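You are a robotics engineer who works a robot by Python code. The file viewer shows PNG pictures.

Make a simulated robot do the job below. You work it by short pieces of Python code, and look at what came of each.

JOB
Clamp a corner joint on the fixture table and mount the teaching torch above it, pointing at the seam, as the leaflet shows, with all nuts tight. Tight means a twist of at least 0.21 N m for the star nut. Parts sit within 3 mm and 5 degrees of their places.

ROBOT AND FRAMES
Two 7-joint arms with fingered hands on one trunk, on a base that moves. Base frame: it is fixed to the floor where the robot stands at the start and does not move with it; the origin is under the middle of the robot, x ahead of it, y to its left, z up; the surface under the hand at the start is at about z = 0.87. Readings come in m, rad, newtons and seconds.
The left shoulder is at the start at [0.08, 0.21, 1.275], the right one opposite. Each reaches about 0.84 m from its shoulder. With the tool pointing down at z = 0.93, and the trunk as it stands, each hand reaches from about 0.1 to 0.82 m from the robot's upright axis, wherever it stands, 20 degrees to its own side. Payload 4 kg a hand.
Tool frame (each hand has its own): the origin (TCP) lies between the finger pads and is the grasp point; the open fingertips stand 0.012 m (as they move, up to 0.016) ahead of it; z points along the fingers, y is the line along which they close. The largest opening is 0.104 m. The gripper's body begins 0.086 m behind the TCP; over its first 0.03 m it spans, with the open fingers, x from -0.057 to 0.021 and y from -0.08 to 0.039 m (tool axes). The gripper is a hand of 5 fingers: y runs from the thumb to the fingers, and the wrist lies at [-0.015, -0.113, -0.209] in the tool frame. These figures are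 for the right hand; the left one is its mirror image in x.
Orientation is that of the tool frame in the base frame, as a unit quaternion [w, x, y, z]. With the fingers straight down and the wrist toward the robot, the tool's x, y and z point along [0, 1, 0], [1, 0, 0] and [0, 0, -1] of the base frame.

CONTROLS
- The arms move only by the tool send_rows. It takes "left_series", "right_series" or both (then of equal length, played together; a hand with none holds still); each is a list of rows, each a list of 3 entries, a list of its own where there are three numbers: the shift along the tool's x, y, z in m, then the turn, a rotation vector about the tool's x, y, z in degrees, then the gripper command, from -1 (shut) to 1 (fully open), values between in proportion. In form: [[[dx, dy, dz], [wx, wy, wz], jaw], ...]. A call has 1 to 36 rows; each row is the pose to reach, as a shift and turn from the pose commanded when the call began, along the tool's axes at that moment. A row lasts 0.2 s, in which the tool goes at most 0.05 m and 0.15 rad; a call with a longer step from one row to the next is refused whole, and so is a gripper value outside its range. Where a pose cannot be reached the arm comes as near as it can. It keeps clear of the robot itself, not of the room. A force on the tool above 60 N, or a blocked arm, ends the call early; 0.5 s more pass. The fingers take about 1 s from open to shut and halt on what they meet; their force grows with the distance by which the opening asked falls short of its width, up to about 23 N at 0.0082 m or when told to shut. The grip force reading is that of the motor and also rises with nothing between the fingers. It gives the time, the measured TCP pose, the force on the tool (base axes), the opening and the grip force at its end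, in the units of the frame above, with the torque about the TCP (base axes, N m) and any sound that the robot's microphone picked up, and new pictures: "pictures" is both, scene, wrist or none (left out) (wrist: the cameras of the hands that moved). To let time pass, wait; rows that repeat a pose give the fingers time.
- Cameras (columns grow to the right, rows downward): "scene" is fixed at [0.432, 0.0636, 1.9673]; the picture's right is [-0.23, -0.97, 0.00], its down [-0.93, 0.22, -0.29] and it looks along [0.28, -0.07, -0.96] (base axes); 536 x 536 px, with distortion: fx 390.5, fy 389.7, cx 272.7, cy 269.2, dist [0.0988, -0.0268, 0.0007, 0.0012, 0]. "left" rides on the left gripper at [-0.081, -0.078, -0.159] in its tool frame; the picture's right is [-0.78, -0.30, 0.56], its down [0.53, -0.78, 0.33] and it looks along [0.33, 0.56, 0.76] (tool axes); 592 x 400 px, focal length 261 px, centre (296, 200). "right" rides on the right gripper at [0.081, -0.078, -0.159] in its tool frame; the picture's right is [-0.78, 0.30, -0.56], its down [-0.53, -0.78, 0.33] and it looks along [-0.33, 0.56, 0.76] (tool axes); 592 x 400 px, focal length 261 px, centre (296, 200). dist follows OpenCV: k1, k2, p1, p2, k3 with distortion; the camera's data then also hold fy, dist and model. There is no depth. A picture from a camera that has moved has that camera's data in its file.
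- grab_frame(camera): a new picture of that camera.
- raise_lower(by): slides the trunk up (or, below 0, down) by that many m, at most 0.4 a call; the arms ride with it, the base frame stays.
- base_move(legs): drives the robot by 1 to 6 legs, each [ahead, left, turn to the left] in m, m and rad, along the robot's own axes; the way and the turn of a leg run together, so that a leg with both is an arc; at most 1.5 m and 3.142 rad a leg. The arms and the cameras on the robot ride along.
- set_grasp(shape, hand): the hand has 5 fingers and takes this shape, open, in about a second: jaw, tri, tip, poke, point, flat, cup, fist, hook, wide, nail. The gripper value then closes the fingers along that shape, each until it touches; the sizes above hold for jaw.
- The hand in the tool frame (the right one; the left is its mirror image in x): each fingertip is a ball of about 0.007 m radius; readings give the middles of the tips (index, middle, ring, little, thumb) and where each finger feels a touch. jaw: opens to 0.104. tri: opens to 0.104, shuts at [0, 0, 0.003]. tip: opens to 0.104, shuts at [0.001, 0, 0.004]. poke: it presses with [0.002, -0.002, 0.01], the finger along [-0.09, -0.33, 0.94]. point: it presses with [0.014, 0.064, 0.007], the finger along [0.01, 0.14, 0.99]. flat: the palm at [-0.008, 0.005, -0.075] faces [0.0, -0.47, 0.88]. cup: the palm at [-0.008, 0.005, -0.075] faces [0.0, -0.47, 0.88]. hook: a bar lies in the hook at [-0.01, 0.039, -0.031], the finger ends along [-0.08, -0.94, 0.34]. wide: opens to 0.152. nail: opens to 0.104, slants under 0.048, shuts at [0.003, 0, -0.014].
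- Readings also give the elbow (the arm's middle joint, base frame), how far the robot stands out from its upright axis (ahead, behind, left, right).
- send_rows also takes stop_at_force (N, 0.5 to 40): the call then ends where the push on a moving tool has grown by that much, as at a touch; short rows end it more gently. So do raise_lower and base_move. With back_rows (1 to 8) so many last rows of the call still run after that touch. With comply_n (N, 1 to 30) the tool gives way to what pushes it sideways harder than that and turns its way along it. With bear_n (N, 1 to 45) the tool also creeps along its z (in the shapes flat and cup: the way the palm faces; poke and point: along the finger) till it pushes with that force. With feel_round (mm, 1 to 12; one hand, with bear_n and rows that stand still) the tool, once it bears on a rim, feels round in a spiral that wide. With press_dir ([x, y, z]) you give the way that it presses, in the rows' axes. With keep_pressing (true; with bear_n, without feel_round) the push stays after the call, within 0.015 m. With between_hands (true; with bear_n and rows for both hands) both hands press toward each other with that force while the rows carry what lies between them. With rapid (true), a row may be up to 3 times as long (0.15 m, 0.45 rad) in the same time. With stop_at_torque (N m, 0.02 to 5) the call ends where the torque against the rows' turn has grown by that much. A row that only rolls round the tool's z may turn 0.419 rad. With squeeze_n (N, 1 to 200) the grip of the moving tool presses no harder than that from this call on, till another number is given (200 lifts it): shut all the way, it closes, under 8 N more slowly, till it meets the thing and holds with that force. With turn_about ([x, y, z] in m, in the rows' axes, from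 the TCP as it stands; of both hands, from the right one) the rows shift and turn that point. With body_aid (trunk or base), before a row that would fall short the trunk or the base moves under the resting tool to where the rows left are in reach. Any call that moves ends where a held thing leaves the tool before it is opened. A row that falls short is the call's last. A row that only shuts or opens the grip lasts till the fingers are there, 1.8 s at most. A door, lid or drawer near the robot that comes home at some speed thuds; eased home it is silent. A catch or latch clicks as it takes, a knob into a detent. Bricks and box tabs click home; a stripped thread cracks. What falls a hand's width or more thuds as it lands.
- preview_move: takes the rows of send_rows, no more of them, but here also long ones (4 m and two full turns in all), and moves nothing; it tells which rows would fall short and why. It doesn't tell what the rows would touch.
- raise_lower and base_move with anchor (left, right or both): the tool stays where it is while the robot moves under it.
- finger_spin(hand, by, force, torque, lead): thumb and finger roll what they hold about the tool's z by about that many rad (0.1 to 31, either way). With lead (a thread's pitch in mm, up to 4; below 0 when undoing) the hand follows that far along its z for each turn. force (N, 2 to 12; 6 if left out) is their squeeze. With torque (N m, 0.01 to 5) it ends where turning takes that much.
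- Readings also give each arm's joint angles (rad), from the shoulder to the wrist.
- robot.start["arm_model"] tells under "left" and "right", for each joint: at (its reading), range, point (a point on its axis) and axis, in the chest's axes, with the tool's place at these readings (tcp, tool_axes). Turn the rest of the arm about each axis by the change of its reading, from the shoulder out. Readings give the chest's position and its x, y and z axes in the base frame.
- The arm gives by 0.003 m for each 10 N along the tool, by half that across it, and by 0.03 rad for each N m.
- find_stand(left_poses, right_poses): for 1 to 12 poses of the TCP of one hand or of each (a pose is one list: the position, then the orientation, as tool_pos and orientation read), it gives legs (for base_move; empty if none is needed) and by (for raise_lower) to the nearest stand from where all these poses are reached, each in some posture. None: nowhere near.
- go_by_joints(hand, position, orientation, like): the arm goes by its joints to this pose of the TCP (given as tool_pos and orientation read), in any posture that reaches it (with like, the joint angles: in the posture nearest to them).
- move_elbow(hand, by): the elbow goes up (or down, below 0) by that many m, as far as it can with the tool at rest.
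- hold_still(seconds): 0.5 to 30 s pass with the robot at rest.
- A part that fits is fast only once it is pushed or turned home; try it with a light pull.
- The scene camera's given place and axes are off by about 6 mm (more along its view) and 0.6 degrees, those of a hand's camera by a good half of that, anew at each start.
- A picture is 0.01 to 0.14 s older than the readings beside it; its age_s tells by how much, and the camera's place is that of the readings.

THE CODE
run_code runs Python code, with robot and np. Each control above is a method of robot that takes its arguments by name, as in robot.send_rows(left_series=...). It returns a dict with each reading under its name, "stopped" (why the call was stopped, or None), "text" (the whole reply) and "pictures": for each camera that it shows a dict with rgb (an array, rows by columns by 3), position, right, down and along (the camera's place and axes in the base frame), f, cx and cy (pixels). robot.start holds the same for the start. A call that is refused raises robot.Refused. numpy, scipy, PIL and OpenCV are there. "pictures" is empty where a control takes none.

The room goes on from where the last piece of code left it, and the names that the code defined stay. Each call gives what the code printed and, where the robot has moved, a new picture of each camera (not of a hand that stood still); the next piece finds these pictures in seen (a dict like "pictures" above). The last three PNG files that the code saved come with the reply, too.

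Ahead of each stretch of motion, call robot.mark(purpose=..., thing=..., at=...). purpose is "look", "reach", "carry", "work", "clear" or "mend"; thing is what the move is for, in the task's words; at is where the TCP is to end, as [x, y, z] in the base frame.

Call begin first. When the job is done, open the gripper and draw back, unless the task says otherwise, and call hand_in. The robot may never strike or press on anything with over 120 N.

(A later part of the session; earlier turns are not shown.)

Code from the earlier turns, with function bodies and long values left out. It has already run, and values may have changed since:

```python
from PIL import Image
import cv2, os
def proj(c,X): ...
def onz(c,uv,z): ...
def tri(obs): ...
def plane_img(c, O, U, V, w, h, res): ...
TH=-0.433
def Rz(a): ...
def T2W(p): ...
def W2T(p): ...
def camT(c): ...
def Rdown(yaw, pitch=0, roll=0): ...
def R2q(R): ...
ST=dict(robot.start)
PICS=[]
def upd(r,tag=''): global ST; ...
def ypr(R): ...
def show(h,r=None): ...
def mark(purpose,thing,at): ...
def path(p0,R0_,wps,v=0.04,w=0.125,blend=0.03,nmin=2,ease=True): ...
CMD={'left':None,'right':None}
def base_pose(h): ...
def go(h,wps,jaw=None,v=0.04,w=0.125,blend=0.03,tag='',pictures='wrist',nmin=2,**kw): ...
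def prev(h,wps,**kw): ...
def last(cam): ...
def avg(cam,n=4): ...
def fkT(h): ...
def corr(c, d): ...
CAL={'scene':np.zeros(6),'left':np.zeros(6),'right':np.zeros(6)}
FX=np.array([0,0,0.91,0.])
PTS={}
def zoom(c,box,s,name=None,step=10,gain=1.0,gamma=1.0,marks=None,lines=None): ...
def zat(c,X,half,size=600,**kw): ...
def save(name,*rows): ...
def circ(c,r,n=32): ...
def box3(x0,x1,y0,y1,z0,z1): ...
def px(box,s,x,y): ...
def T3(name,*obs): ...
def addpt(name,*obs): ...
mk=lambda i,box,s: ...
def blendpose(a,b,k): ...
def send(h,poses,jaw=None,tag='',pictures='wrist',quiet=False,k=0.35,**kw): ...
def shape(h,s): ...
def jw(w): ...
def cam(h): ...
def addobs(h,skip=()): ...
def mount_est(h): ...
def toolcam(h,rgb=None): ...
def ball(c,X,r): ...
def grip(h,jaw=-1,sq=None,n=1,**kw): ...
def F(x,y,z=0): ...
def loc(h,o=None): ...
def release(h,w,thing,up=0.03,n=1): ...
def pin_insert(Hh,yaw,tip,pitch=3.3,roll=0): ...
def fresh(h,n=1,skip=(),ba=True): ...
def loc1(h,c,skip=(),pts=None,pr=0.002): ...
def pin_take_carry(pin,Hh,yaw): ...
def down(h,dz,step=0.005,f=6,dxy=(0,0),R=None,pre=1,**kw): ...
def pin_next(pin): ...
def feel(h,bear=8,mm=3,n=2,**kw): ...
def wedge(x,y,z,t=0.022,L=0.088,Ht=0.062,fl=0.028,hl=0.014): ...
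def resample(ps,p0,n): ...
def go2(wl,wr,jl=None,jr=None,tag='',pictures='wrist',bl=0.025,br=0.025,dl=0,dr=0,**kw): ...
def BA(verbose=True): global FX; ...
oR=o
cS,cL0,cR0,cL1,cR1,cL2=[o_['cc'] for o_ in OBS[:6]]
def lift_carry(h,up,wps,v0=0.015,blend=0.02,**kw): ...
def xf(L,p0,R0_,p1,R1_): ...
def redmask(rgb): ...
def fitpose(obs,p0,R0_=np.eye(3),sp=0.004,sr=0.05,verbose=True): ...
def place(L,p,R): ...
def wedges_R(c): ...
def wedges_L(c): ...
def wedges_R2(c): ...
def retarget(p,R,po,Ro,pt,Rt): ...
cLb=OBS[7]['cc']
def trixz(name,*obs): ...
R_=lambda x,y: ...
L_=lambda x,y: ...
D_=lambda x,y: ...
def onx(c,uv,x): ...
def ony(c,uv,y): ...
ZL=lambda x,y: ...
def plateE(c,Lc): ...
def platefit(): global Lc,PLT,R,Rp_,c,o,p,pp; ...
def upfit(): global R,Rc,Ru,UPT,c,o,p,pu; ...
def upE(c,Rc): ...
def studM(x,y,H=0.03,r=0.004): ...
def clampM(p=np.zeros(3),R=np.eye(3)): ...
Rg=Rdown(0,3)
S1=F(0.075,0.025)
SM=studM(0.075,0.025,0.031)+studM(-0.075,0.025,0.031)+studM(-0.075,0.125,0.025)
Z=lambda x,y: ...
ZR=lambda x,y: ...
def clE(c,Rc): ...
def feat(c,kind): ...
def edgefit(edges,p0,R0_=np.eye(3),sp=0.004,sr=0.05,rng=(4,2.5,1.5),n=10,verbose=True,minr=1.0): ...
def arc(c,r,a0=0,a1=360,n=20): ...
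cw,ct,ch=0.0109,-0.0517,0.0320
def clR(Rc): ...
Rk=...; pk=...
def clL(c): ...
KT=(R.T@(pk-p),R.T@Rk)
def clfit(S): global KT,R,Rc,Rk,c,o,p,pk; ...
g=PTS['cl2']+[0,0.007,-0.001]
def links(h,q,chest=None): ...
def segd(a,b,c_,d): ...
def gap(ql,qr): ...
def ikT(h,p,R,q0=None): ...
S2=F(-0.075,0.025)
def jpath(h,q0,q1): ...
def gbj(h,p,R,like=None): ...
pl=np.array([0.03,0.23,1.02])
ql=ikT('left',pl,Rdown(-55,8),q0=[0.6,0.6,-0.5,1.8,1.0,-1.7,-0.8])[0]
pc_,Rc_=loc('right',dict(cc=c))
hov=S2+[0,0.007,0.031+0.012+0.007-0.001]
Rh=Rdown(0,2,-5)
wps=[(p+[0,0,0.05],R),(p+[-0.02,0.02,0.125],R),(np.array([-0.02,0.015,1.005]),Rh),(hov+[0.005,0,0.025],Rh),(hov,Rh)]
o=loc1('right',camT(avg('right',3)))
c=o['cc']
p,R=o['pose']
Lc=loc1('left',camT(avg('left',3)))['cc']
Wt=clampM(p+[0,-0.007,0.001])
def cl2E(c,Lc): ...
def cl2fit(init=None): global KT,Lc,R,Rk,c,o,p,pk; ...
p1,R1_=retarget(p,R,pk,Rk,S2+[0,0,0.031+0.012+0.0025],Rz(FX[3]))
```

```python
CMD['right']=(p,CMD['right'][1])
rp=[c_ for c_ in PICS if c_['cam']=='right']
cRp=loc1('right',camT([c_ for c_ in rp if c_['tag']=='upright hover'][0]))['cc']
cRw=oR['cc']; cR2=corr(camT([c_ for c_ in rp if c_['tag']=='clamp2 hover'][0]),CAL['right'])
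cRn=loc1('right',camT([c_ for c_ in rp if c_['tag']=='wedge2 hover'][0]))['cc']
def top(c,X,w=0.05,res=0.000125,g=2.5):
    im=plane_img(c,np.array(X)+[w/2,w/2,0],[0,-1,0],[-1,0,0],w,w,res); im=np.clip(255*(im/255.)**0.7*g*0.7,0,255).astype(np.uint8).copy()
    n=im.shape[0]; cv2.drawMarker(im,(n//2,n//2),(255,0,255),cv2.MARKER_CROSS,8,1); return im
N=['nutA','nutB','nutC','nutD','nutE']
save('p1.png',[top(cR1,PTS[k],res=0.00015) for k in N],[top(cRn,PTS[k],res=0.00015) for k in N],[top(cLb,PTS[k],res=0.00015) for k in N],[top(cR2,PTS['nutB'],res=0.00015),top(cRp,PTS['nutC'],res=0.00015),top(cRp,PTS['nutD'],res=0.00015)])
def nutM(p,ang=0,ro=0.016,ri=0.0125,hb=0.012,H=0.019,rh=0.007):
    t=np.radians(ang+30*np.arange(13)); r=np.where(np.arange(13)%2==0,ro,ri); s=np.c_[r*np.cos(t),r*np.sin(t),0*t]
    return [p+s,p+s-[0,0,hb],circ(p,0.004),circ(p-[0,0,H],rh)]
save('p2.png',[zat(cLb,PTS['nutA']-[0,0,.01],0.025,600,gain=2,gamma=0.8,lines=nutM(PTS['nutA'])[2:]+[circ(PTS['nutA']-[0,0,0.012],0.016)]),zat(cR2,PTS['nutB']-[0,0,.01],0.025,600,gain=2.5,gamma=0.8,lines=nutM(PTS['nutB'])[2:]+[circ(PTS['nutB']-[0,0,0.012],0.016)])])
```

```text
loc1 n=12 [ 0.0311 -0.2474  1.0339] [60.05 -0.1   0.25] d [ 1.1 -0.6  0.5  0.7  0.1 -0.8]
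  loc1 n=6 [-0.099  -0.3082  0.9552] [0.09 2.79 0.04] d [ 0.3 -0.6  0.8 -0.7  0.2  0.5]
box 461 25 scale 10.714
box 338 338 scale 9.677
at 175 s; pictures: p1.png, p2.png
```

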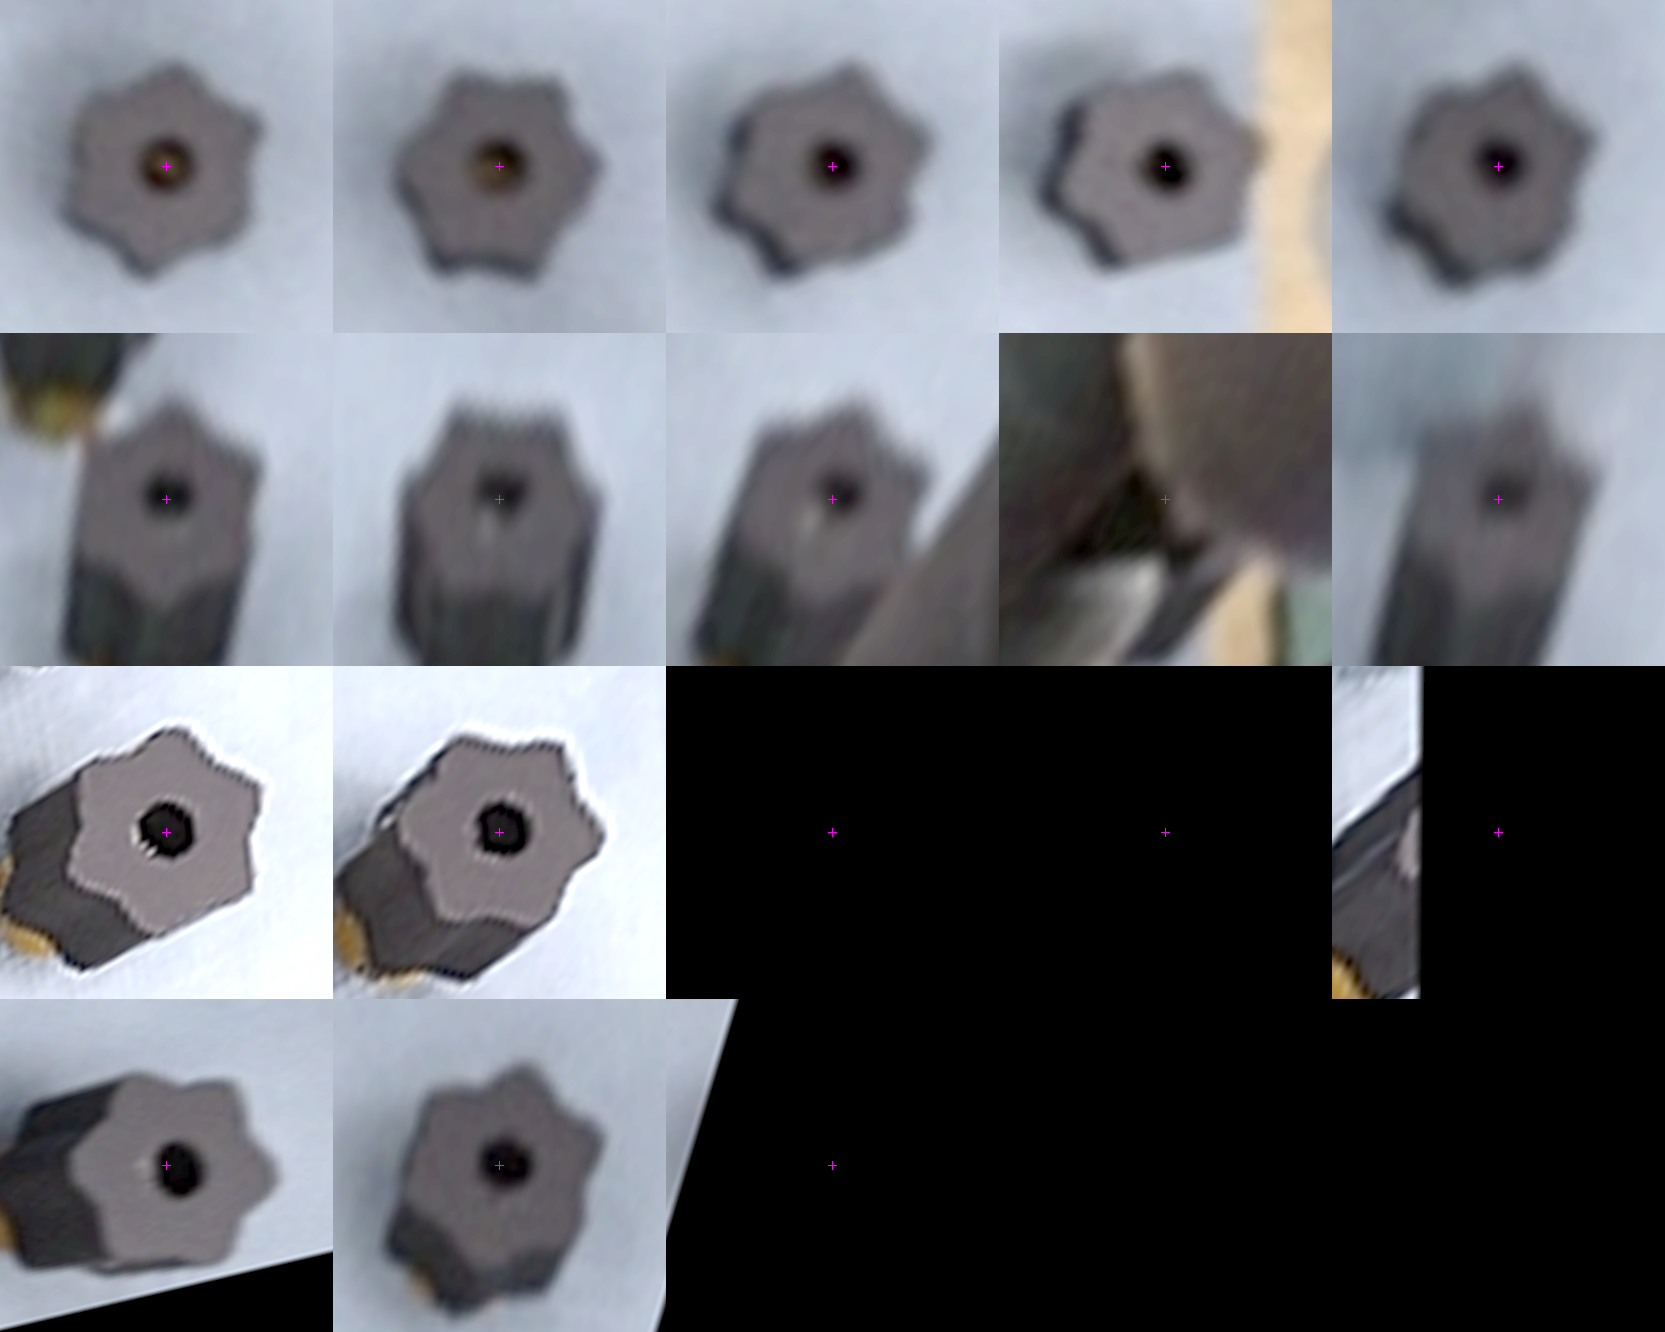

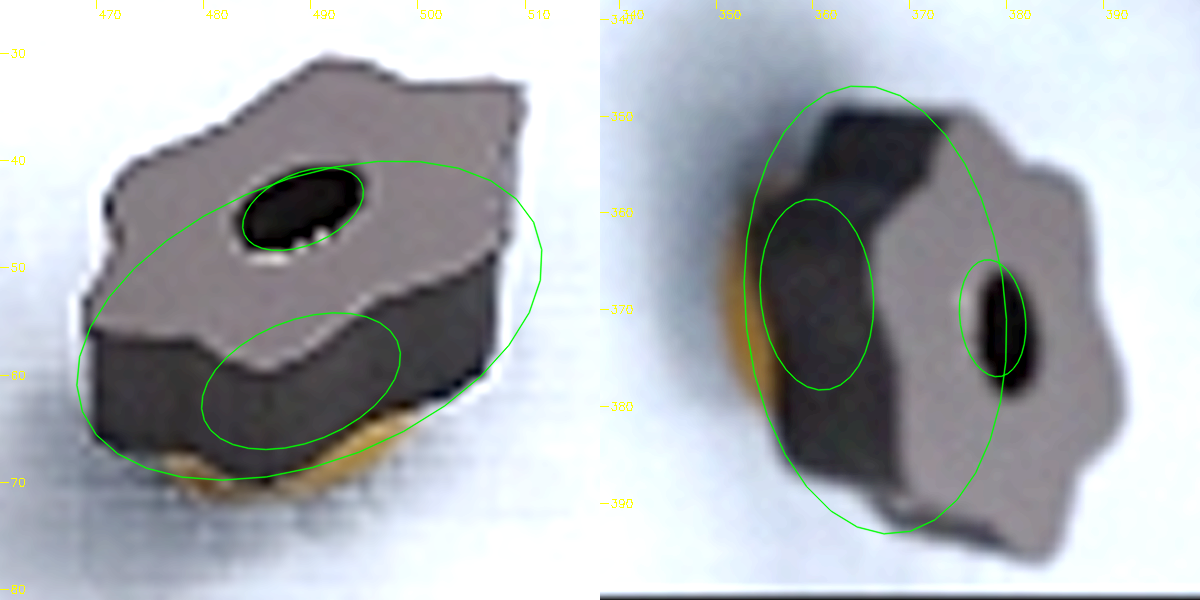

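```python
p,R=base_pose('right'); mark('clear','blue clamp',p+[0.01,-0.01,0.09])
ps=[(p,R)]+path(p,R,[(p+[0,0,0.045],R),(p+[0.012,-0.012,0.09],Rdown(6,1,0))],blend=0.012)
send('right',ps,jaw=jw(0.032),pictures='none')
NUT={'A':(PTS['nutA'],-6),'B':(PTS['nutB'],28),'C':(PTS['nutC'],-12),'D':(PTS['nutD'],-15),'E':(PTS['nutE'],-12)}
nA=PTS['nutA']; Rn=Rdown(84,1.5); g=nA+[0,0,-0.002]
mark('reach','star nut',g)
shape('right','tip')
wps=[(np.array([0.02,-0.13,1.02]),Rdown(45,1.5)),(g+[-0.01,0.025,0.085],Rdown(78,1.5)),(g+[0,0,0.028],Rn)]
prev('right',wps)
go('right',wps,jaw=jw(0.042),blend=0.02,tag='nut1 hover')
def nutS(ang,z=0,ro=0.0156,ri=0.0128,n=72):
    t=np.linspace(0,2*np.pi,n+1); r=(ro+ri)/2+(ro-ri)/2*np.cos(6*(t-np.radians(ang))); return np.c_[r*np.cos(t),r*np.sin(t),0*t+z]
def nutM(p,ang=0,R=np.eye(3)): return place([nutS(ang),nutS(ang,-0.012),circ([0,0,0],0.004),circ([0,0,-0.02],0.010)],p,R)
c=corr(camT(avg('right',3)),CAL['right']); print(ST['right_fingertips'])
save('p1.png',zoom(c,(220,170,350,320),7,lines=nutM(nA,-6),gain=1.9,gamma=0.85,marks=[PTS['nutB'],PTS['washer']]))
```

```text
t177.8 right p [-0.0595  0.0199  1.0133] ypr [6.  1.  0.2] F [-0.5 -0.2  0.3] M [ 0.02 -0.04 -0.01] w 0.0346 gf 0.1 q [-0.03  0.57 -0.97  2.02 -0.05 -1.92  0.89] stop: None
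    right joints allow a turn about the tool's z of: [0.175, -4.189]
    meas-cmd mm [-0.8  0.2  0.7]  fk-cmd [-3.5  1.1  1.9]
tip 0.092 [[0.002, 0.0587, 0.0026], [-0.0087, -0.005, -0.0432], [-0.0249, -0.0075, -0.0564], [-0.0358, -0.0086, -0.062], [0.0, -0.0595, 0.0012]]
14 every row is in reach
right fingertips at the last pose, as now bent (base frame): [[0.753, -0.283, 0.919], [0.728, -0.342, 0.966], [0.74, -0.353, 0.975], [0.748, -0.361, 0.981], [0.692, -0.385, 0.916]]
t183.3 right p [ 0.1064 -0.2814  0.9202] ypr [84.   1.5 -0.2] F [ 0.2 -0.  -0.5] M [-0.02 -0.03 -0.02] w 0.0421 gf 0.1 q [ 0.65  0.95 -0.7   0.84  1.23 -1.66 -1.57] stop: None
    right joints allow a turn about the tool's z of: [4.363, -0.873]
    meas-cmd mm [-0.5  1.3  1.5]  fk-cmd [-4.1  2.5  3.8]
[[0.0003, 0.0284, 0.0044], [-0.0082, -0.0033, -0.0475], [-0.0251, -0.007, -0.0548], [-0.0358, -0.0086, -0.062], [0.0002, -0.03, 0.0033]]
at 183 s; pictures: scene, right, p1.png
```

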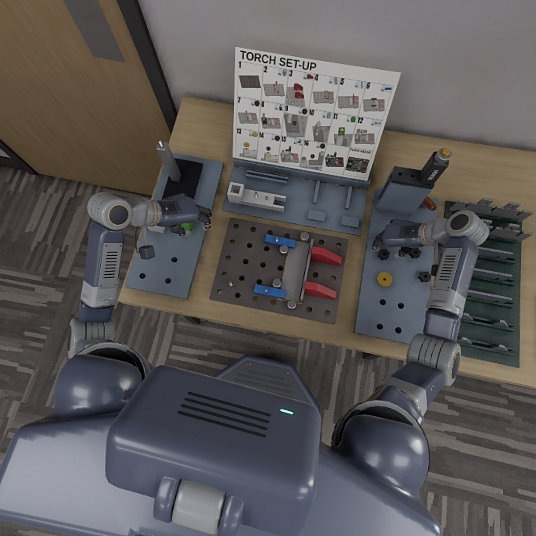

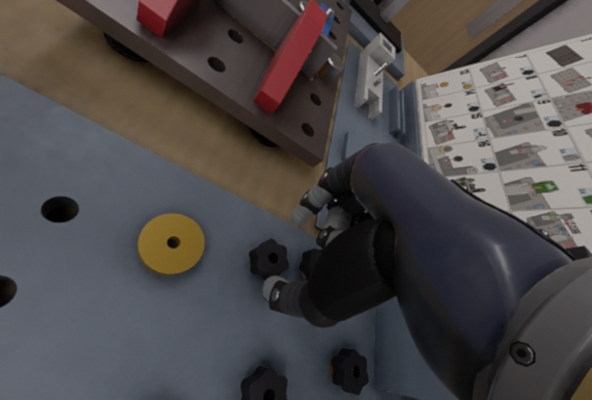

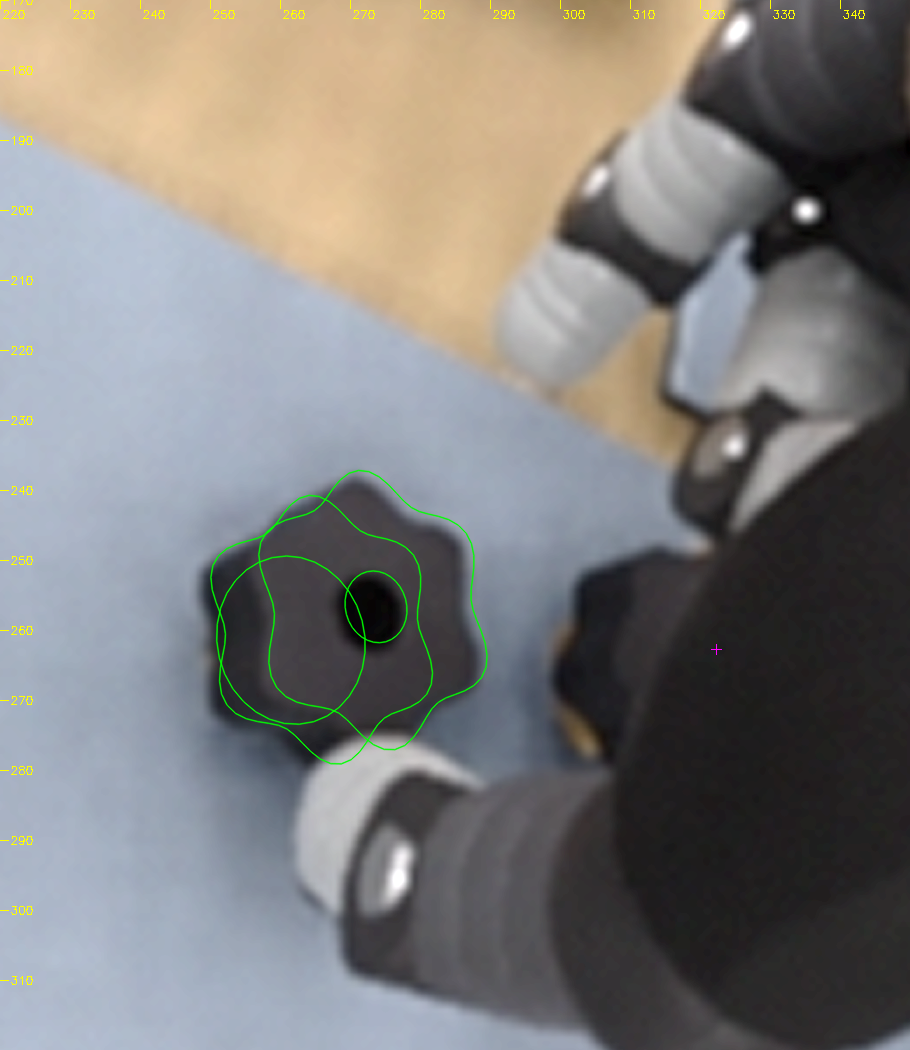

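```python
o=loc1('right',camT(last('right')),pts=[(nA,np.array([272.6,257.4])),(PTS['washer'],np.array([173.3,242.3]))])
CMD['right']=(0.7*o['pose'][0]+0.3*CMD['right'][0],CMD['right'][1])
g=nA+[0,0,-0.0012]+Rn@np.array([0,0.0007,0])
go('right',[(g,Rn)],v=0.015,pictures='none')
grip('right',-1,sq=8,tag='nut1 grip')
assert 0.02<ST['right_grip_width']<0.032
p,R=base_pose('right'); hov=S1+[0,0,0.031+0.019+0.006]; Rs=Rdown(80,1.5)
mark('carry','star nut',S1+[0,0,0.05])
wps=[(p+[0,0,0.06],R),(p+[0,0.05,0.118],R),(hov+[0,-0.05,0.045],Rs),(hov+[0,0,0.018],Rs),(hov,Rs)]
go('right',wps,blend=0.02,tag='nut1 over')
o=loc1('right',camT(avg('right',3))); c=o['cc']; p,R=o['pose']; Lc=loc1('left',camT(avg('left',3)))['cc']; print(ST['right_fingertips'])
Wt=nutM(p+[0,0,0.001],80+30)
save('p1.png',[zoom(c,(240,200,330,290),8,lines=Wt+SM,gain=1.9,gamma=0.85),zat(Lc,p-[0,0,0.015],0.045,720,gain=1.5,gamma=0.85,lines=Wt+SM)])
```

```text
loc1 n=4 [ 0.1059 -0.2803  0.9178] [84.1   1.65 -0.05] d [ 0.5 -0.3  1.2  1.4 -1.1 -0.9]
t184.4 right p [ 0.1073 -0.2824  0.8941] ypr [84.1  1.6 -0.2] F [-0.8 -0.2  0.1] M [0.02 0.03 0.01] w 0.0421 gf 0.0 q [ 0.64  0.94 -0.73  0.76  1.24 -1.6  -1.63] stop: None
    right joints allow a turn about the tool's z of: [4.189, -0.698]
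    meas-cmd mm [ 0.4 -0.4  2.6]  fk-cmd [-1.1 -0.6  4.1]
t185.5 right p [ 0.1073 -0.2826  0.8942] ypr [84.   1.6 -0.2] F [0.4 0.3 0.1] M [ 0.02  0.03 -0.01] w 0.0283 gf 7.3 q [ 0.64  0.94 -0.73  0.77  1.24 -1.6  -1.63] stop: None
    left_mean force: [-0.32, 0.03, -0.03] | right_mean force: [0.18, 0.2, 0.19] | right_touch: [[-0.001, 0.0168, 0.0033], -, -, -, [-0.0007, -0.0152, 0.0022]] | right joints allow a turn about the tool's z of: [4.189, -0.698]
    meas-cmd mm [ 0.2 -0.4  1.8]  fk-cmd [-1.1 -0.6  3.5]
    tips [[-0.0004, 0.0206, 0.0043], [-0.0093, -0.004, -0.0498], [-0.0255, -0.0063, -0.0572], [-0.036, -0.0075, -0.0632], [-0.0007, -0.0203, 0.0029]]
t189.1 right p [0.0784 0.0238 0.9628] ypr [80.   1.4  0.2] F [-1.   0.5 -0.2] M [-0.01  0.   -0.01] w 0.028 gf 3.5 q [ 0.18  0.86 -0.8   1.23  1.07 -1.37 -0.77] stop: None
    right_touch: [[-0.0025, 0.0168, 0.0033], -, -, -, [-0.0024, -0.0156, 0.0029]] | right joints allow a turn about the tool's z of: [2.443, -1.222]
    meas-cmd mm [ 1.4 -1.   0.4]  fk-cmd [-0.8 -0.7  1.3]
  loc1 n=14 [0.0775 0.0256 0.9602] [79.91  1.29  0.25] d [ 0.3 -0.9  0.6  0.9  0.3 -0.7]
  loc1 n=17 [0.0296 0.2303 1.0198] [-54.87   7.93   0.17] d [-0.9  0.3 -0.  -0.4 -1.2 -0.8]
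[[-0.0004, 0.0206, 0.0043], [-0.0082, -0.0031, -0.0549], [-0.0251, -0.0053, -0.0615], [-0.0376, -0.0061, -0.0682], [-0.0007, -0.0203, 0.0029]]
box 312 76 scale 10.286
at 189 s; pictures: scene, right, p1.png
```

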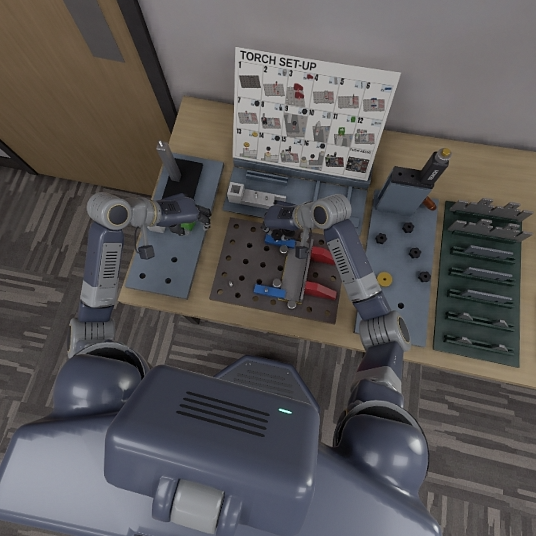

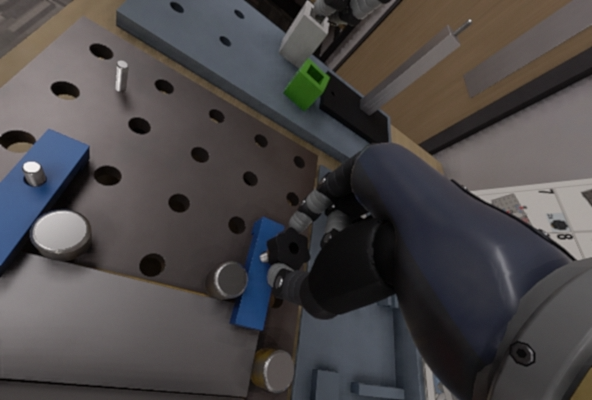

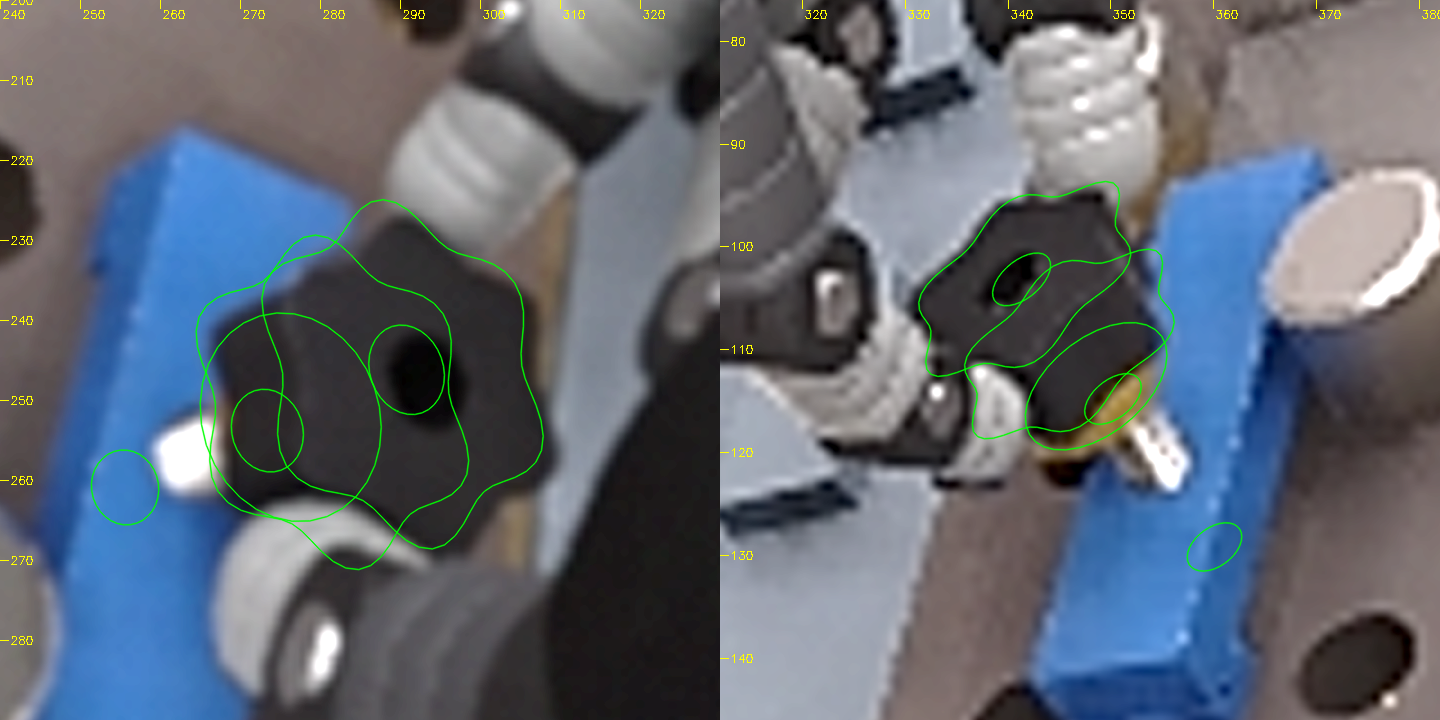

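```python
import inspect
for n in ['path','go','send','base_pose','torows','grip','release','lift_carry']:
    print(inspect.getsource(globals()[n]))
print(type(Lc), o.keys(), p, ypr(R))
show('right'); show('left')
print(ST['right_fingertips'])
```

```text
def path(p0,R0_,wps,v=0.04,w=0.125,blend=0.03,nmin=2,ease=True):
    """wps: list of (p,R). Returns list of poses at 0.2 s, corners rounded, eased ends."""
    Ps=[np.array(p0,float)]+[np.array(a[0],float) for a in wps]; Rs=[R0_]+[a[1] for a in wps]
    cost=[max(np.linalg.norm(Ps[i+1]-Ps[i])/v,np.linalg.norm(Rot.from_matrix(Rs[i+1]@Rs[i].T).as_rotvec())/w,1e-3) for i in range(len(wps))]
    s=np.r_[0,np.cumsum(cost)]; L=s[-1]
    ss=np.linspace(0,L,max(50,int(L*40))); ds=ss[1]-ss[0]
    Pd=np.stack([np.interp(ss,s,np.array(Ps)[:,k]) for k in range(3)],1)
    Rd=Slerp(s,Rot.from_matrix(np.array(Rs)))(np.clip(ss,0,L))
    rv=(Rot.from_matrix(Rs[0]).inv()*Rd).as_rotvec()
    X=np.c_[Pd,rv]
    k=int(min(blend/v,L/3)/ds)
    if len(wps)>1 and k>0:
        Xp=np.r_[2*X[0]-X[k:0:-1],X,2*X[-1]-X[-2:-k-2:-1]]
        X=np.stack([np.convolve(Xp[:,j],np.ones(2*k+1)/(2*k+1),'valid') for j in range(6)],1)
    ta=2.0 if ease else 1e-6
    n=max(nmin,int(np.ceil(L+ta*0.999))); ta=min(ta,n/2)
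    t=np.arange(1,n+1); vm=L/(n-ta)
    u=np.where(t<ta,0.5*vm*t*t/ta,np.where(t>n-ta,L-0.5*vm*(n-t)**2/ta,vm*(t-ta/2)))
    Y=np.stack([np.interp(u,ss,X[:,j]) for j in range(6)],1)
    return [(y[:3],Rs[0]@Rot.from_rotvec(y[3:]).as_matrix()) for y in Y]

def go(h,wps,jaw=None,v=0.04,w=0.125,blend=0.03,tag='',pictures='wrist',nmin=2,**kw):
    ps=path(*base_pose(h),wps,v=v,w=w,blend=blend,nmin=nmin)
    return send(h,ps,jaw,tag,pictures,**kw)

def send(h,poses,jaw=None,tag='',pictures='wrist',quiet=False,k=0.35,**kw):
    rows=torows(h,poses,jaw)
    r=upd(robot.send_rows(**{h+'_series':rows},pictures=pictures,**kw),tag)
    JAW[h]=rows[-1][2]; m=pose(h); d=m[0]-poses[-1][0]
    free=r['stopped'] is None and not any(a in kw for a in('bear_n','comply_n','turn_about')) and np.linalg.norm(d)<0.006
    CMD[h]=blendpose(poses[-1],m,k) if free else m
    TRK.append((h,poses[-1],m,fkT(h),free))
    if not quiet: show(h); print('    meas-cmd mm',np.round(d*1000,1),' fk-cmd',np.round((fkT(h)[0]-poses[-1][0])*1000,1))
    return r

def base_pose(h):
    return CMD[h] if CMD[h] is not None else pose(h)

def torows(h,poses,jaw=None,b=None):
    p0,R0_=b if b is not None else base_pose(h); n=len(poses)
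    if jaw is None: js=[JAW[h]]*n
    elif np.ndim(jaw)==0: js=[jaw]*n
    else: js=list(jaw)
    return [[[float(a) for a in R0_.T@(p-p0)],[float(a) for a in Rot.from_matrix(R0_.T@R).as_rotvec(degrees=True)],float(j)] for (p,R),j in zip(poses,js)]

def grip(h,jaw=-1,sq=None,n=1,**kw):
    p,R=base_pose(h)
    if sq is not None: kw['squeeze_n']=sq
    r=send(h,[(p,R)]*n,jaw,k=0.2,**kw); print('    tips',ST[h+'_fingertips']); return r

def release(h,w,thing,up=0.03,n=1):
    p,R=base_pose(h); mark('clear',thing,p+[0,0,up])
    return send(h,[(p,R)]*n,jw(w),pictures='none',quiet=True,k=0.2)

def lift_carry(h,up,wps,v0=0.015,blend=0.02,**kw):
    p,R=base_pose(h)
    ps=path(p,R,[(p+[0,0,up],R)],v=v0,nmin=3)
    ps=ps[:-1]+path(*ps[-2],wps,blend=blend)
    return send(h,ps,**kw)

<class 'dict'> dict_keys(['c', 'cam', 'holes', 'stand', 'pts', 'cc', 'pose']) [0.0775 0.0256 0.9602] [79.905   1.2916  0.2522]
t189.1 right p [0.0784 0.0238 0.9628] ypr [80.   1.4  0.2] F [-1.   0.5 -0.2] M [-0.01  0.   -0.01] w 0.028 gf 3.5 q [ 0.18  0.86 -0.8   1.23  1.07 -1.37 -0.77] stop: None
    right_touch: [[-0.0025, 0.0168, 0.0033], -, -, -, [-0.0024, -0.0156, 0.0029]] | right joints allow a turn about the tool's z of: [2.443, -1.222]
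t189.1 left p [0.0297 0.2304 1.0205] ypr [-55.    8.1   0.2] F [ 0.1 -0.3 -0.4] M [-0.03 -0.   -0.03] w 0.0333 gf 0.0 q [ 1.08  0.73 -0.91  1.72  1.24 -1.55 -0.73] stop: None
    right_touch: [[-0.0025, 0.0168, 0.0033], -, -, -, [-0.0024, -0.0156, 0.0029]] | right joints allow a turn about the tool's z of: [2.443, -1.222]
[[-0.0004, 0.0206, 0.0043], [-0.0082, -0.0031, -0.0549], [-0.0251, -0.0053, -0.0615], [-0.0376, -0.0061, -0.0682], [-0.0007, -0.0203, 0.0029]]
at 189 s; pictures: none, as the robot has not moved
```

```python
cr=camT(avg('right',4)); cl=camT(avg('left',4))
oR=loc1('right',cr); oL=loc1('left',cl)
cr=oR['cc']; cl=oL['cc']; p,R=oR['pose']
S1=F(0.075,0.025,0); print(S1)
def bx(c,X,w=40,h=40):
    u=proj(c,np.array(X)); return (int(u[0]-w),int(u[1]-h),int(u[0]+w),int(u[1]+h))
X=np.array([S1[0],S1[1],0.945])
a=zoom(cr,bx(cr,X),10,gamma=0.7); b=zoom(cl,bx(cl,X,30,30),800/60,gamma=0.7)
Image.fromarray(np.hstack([a,b[:a.shape[0]]])).save('a.png')
L=nutM(p+[0,0,0.001],80+30)+studM(0.075,0.025,0.031)
a=zoom(cr,bx(cr,X),10,gamma=0.7,lines=L); b=zoom(cl,bx(cl,X,30,30),800/60,gamma=0.7,lines=L)
Image.fromarray(np.hstack([a,b[:a.shape[0]]])).save('b.png')
```

```text
loc1 n=14 [0.0775 0.0256 0.9602] [79.91  1.29  0.26] d [ 0.3 -0.9  0.7  0.8  0.4 -0.7]
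  loc1 n=17 [0.0296 0.2303 1.0198] [-54.87   7.93   0.17] d [-0.9  0.3 -0.  -0.4 -1.2 -0.8]
[0.077  0.0248 0.9064]
at 189 s; pictures: a.png, b.png
```

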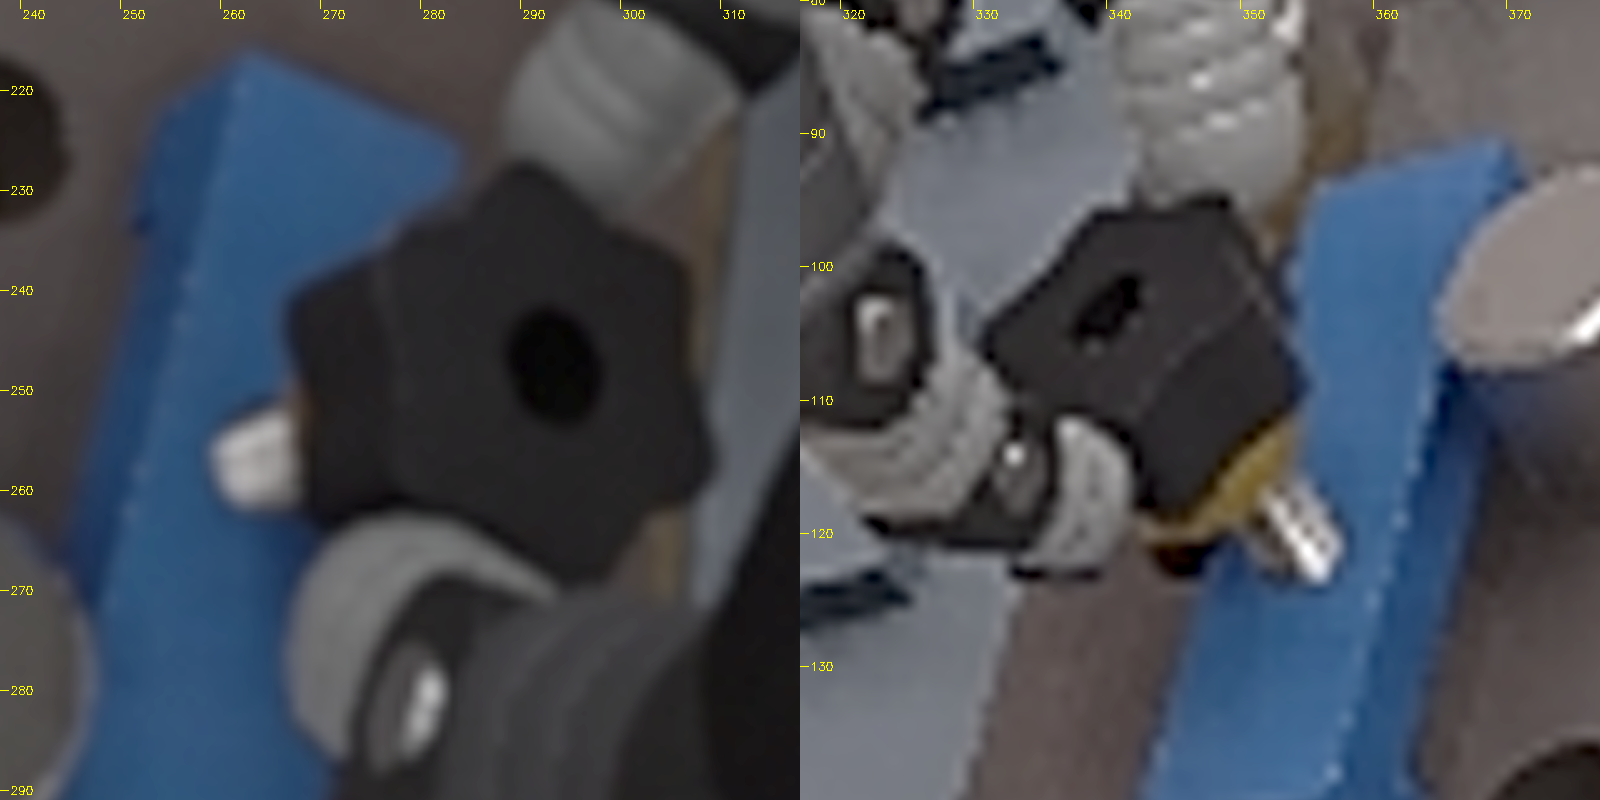

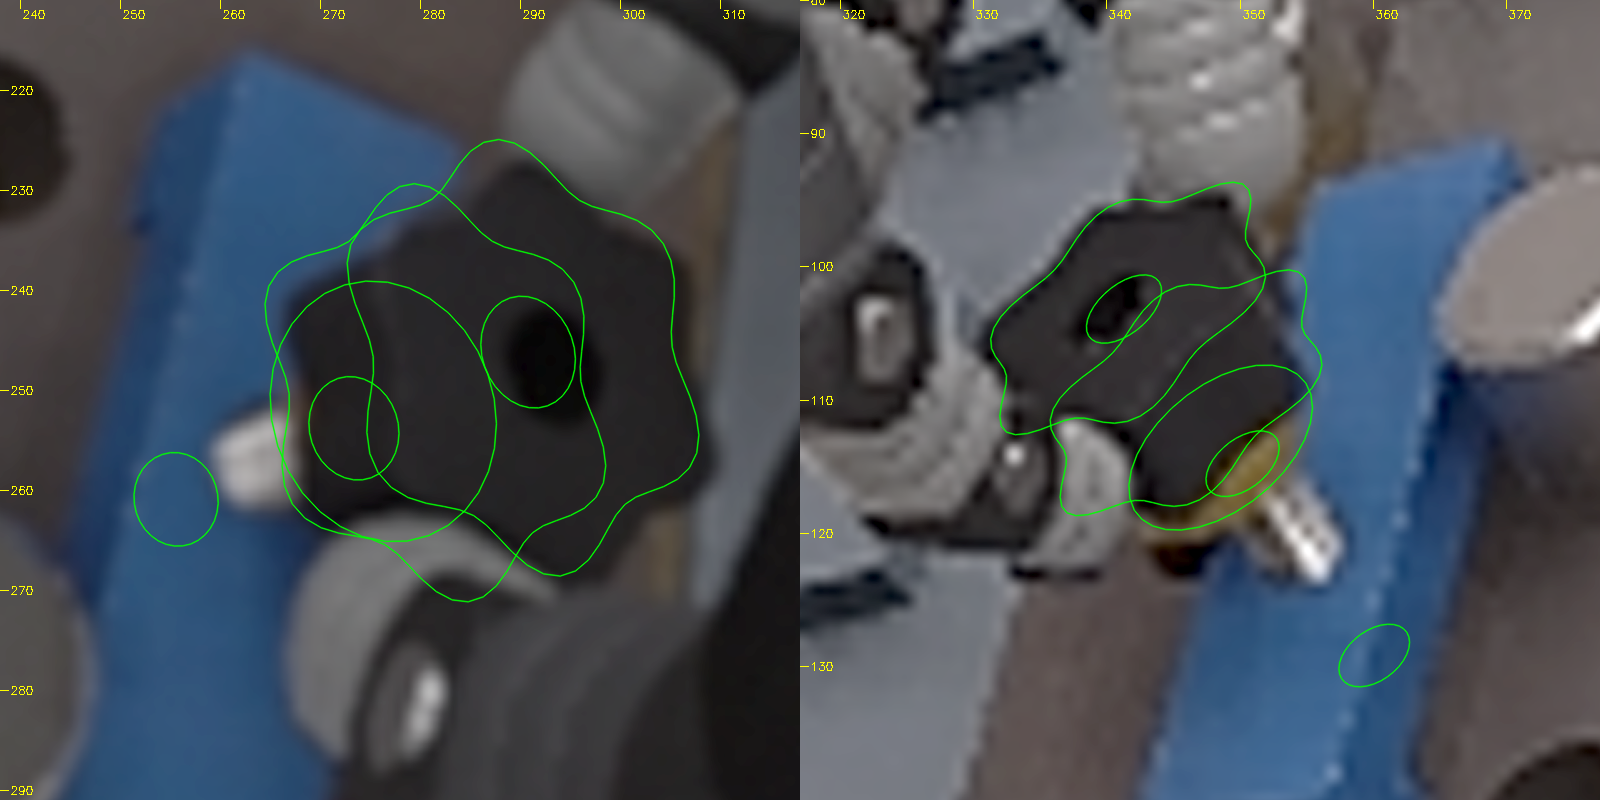

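```python
X=tri([cr,cl],[(293.4,247.7),(340.0,103.3)]) if False else None
pn,Rn=fitpose([(cr,(0,0,0),(293.4,247.7)),(cl,(0,0,0),(340.0,103.3))],p+[0,0,0.001],sp=0.01)
for z in (0.959,0.960,0.961,0.962): print(z,onz(cr,(293.4,247.7),z),onz(cl,(340.0,103.3),z))
print('stud base on clamp', onz(cr,(263,257),0.9245), onz(cl,(355,121.5),0.9245))
L=nutM(pn,80+30)+[circ(F(0.075,0.025,0.018),0.004),circ(F(0.075,0.025,0.031),0.004)]
X=np.array([S1[0],S1[1],0.945])
a=zoom(cr,bx(cr,X),10,gamma=0.6,lines=L); b=zoom(cl,bx(cl,X,30,30),800/60,gamma=0.6,lines=L)
Image.fromarray(np.hstack([a,b[:a.shape[0]]])).save('b.png')
```

```text
fit [0.0797 0.0252 0.9612] rot deg [0. 0. 0.] res [-0.1 -0.  -0.2 -0. ]
0.959 [0.0811 0.0261 0.959 ] [0.0812 0.0228 0.959 ]
0.96 [0.0805 0.0257 0.96  ] [0.0804 0.0239 0.96  ]
0.961 [0.0799 0.0253 0.961 ] [0.0795 0.0251 0.961 ]
0.962 [0.0793 0.0249 0.962 ] [0.0787 0.0263 0.962 ]
stud base on clamp [0.0748 0.024  0.9245] [0.0758 0.026  0.9245]
at 189 s; pictures: b.png
```

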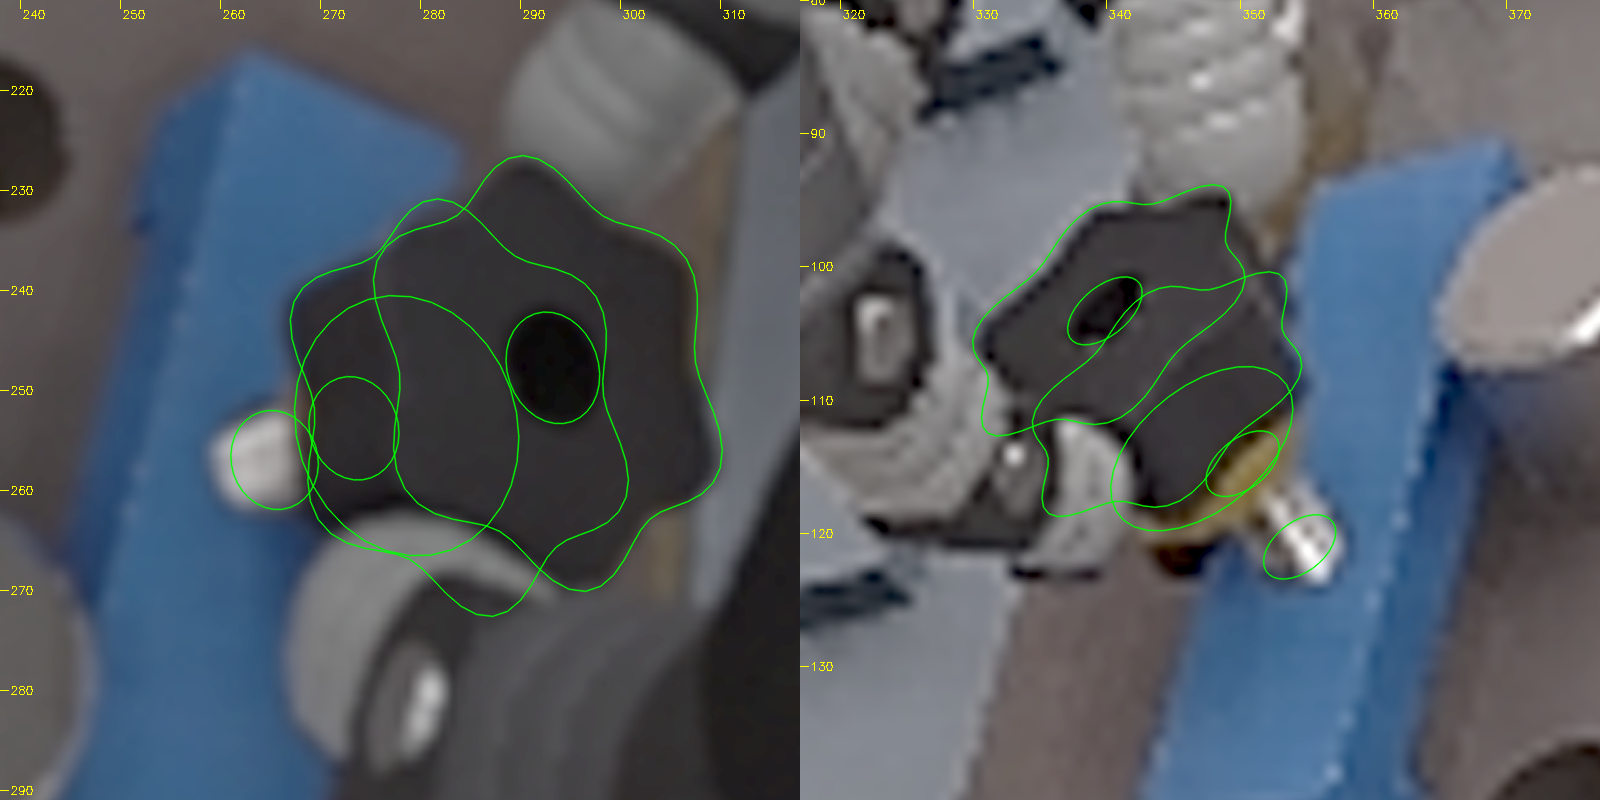

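```python
mark('carry','star nut',[S1[0],S1[1],0.954])
d=S1[:2]-pn[:2]; print(d)
r=down('right',0.008,0.002,3,dxy=d,pre=2)
def look2(X,L=None,wr=40,wl=30,name='a.png',gamma=0.6,n=3):
    global cr,cl,oR,oL
    oR=loc1('right',camT(avg('right',n))); oL=loc1('left',camT(avg('left',n))); cr=oR['cc']; cl=oL['cc']
    draw2(X,L,wr,wl,name,gamma)
def draw2(X,L=None,wr=40,wl=30,name='a.png',gamma=0.6):
    a=zoom(cr,bx(cr,X,wr,wr),400/wr,gamma=gamma,lines=L); b=zoom(cl,bx(cl,X,wl,wl),400/wl,gamma=gamma,lines=L)
    n=min(a.shape[0],b.shape[0]); Image.fromarray(np.hstack([a[:n],b[:n]])).save(name)
look2([S1[0],S1[1],0.945],[circ([S1[0],S1[1],0.9574],0.004)])
```

```text
[-0.0027 -0.0004]
t190.8 right p [0.0764 0.0235 0.9544] ypr [80.   1.4  0.2] F [-0.5  0.6 -0.3] M [-0.01 -0.   -0.02] w 0.028 gf 3.0 q [ 0.18  0.84 -0.81  1.24  1.06 -1.36 -0.78] stop: None
    right_touch: [[-0.0022, 0.0164, 0.0038], -, -, -, [-0.0021, -0.0141, 0.0028]] | right joints allow a turn about the tool's z of: [2.443, -1.396]
    meas-cmd mm [ 1.6 -0.5 -0.2]  fk-cmd [-2.1 -1.1  2.6]
  loc1 n=13 [0.074  0.0242 0.9534] [79.9   1.39  0.25] d [ 0.4 -0.9  1.2  0.4  0.6  0.4]
  loc1 n=17 [0.0295 0.2304 1.0199] [-54.87   7.92   0.17] d [-1.   0.3 -0.  -0.2 -1.4 -0.8]
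at 191 s; pictures: scene, right, a.png
```

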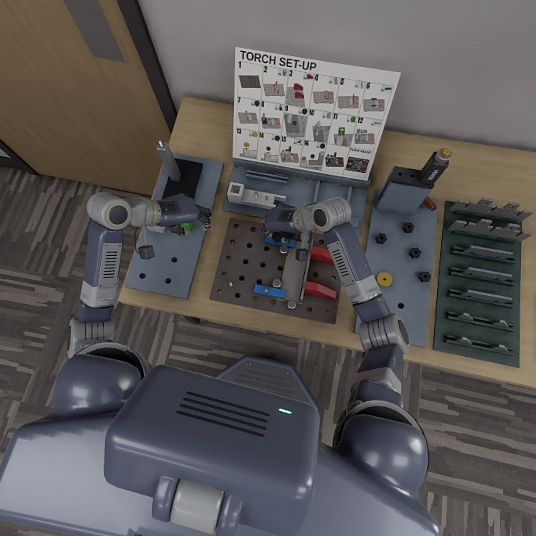

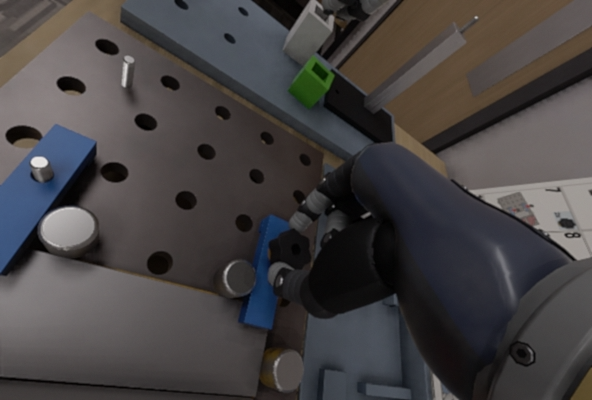

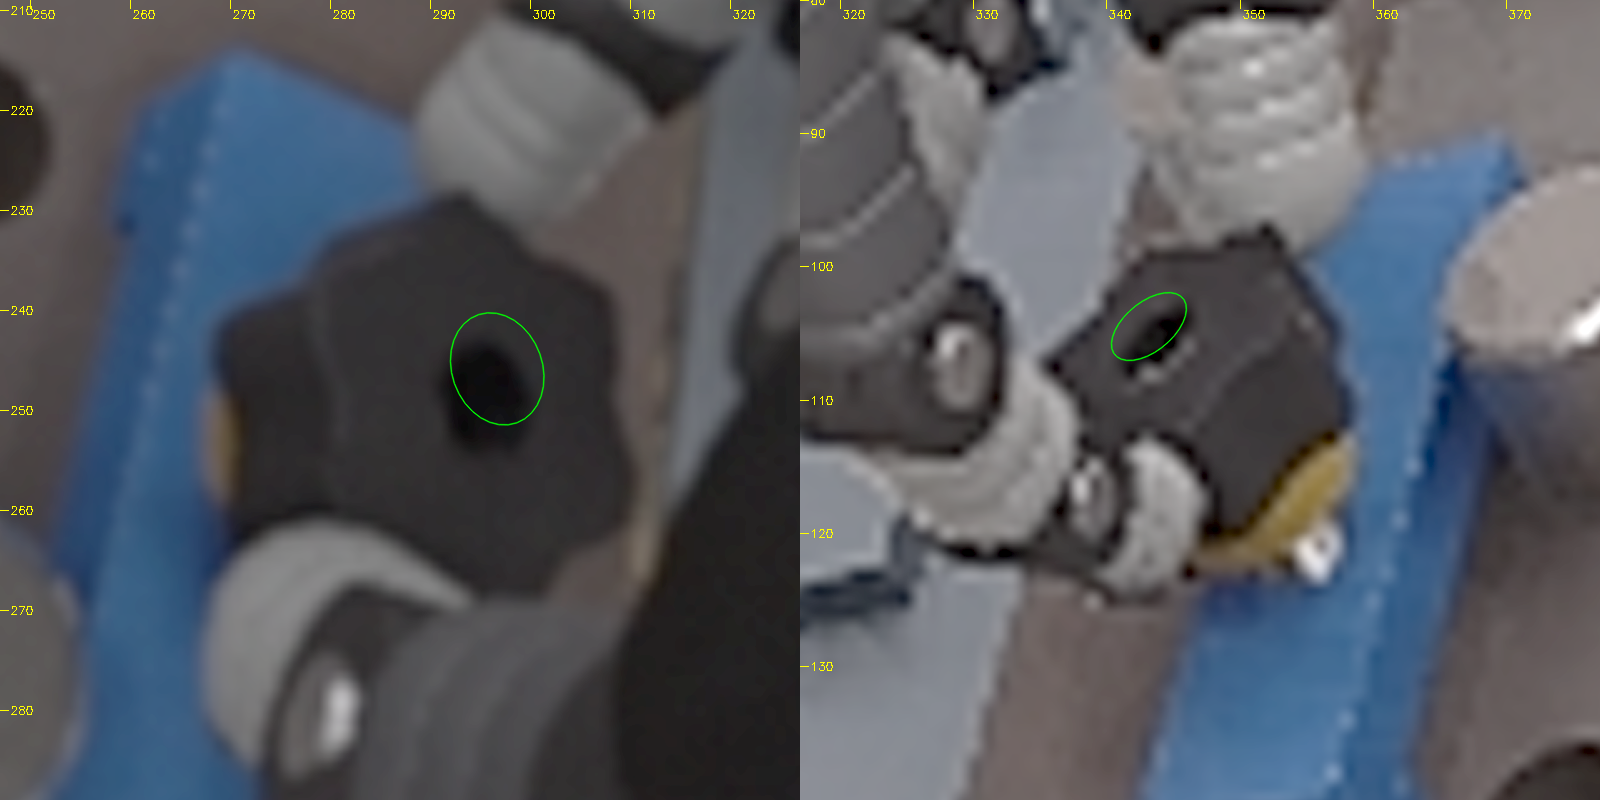

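```python
pn=T3('nut',(cr,(296.3,248.7)),(cl,(344.3,105.5)))
print(S1, oR['pose'][0])
L=nutM(pn,80+30)
draw2([S1[0],S1[1],0.945],L)
```

```text
nut [0.0779 0.0236 0.9545] [[-1.0, -0.0], [-0.6, -0.1]]
[0.077  0.0248 0.9064] [0.074  0.0242 0.9534]
at 191 s; pictures: a.png
```

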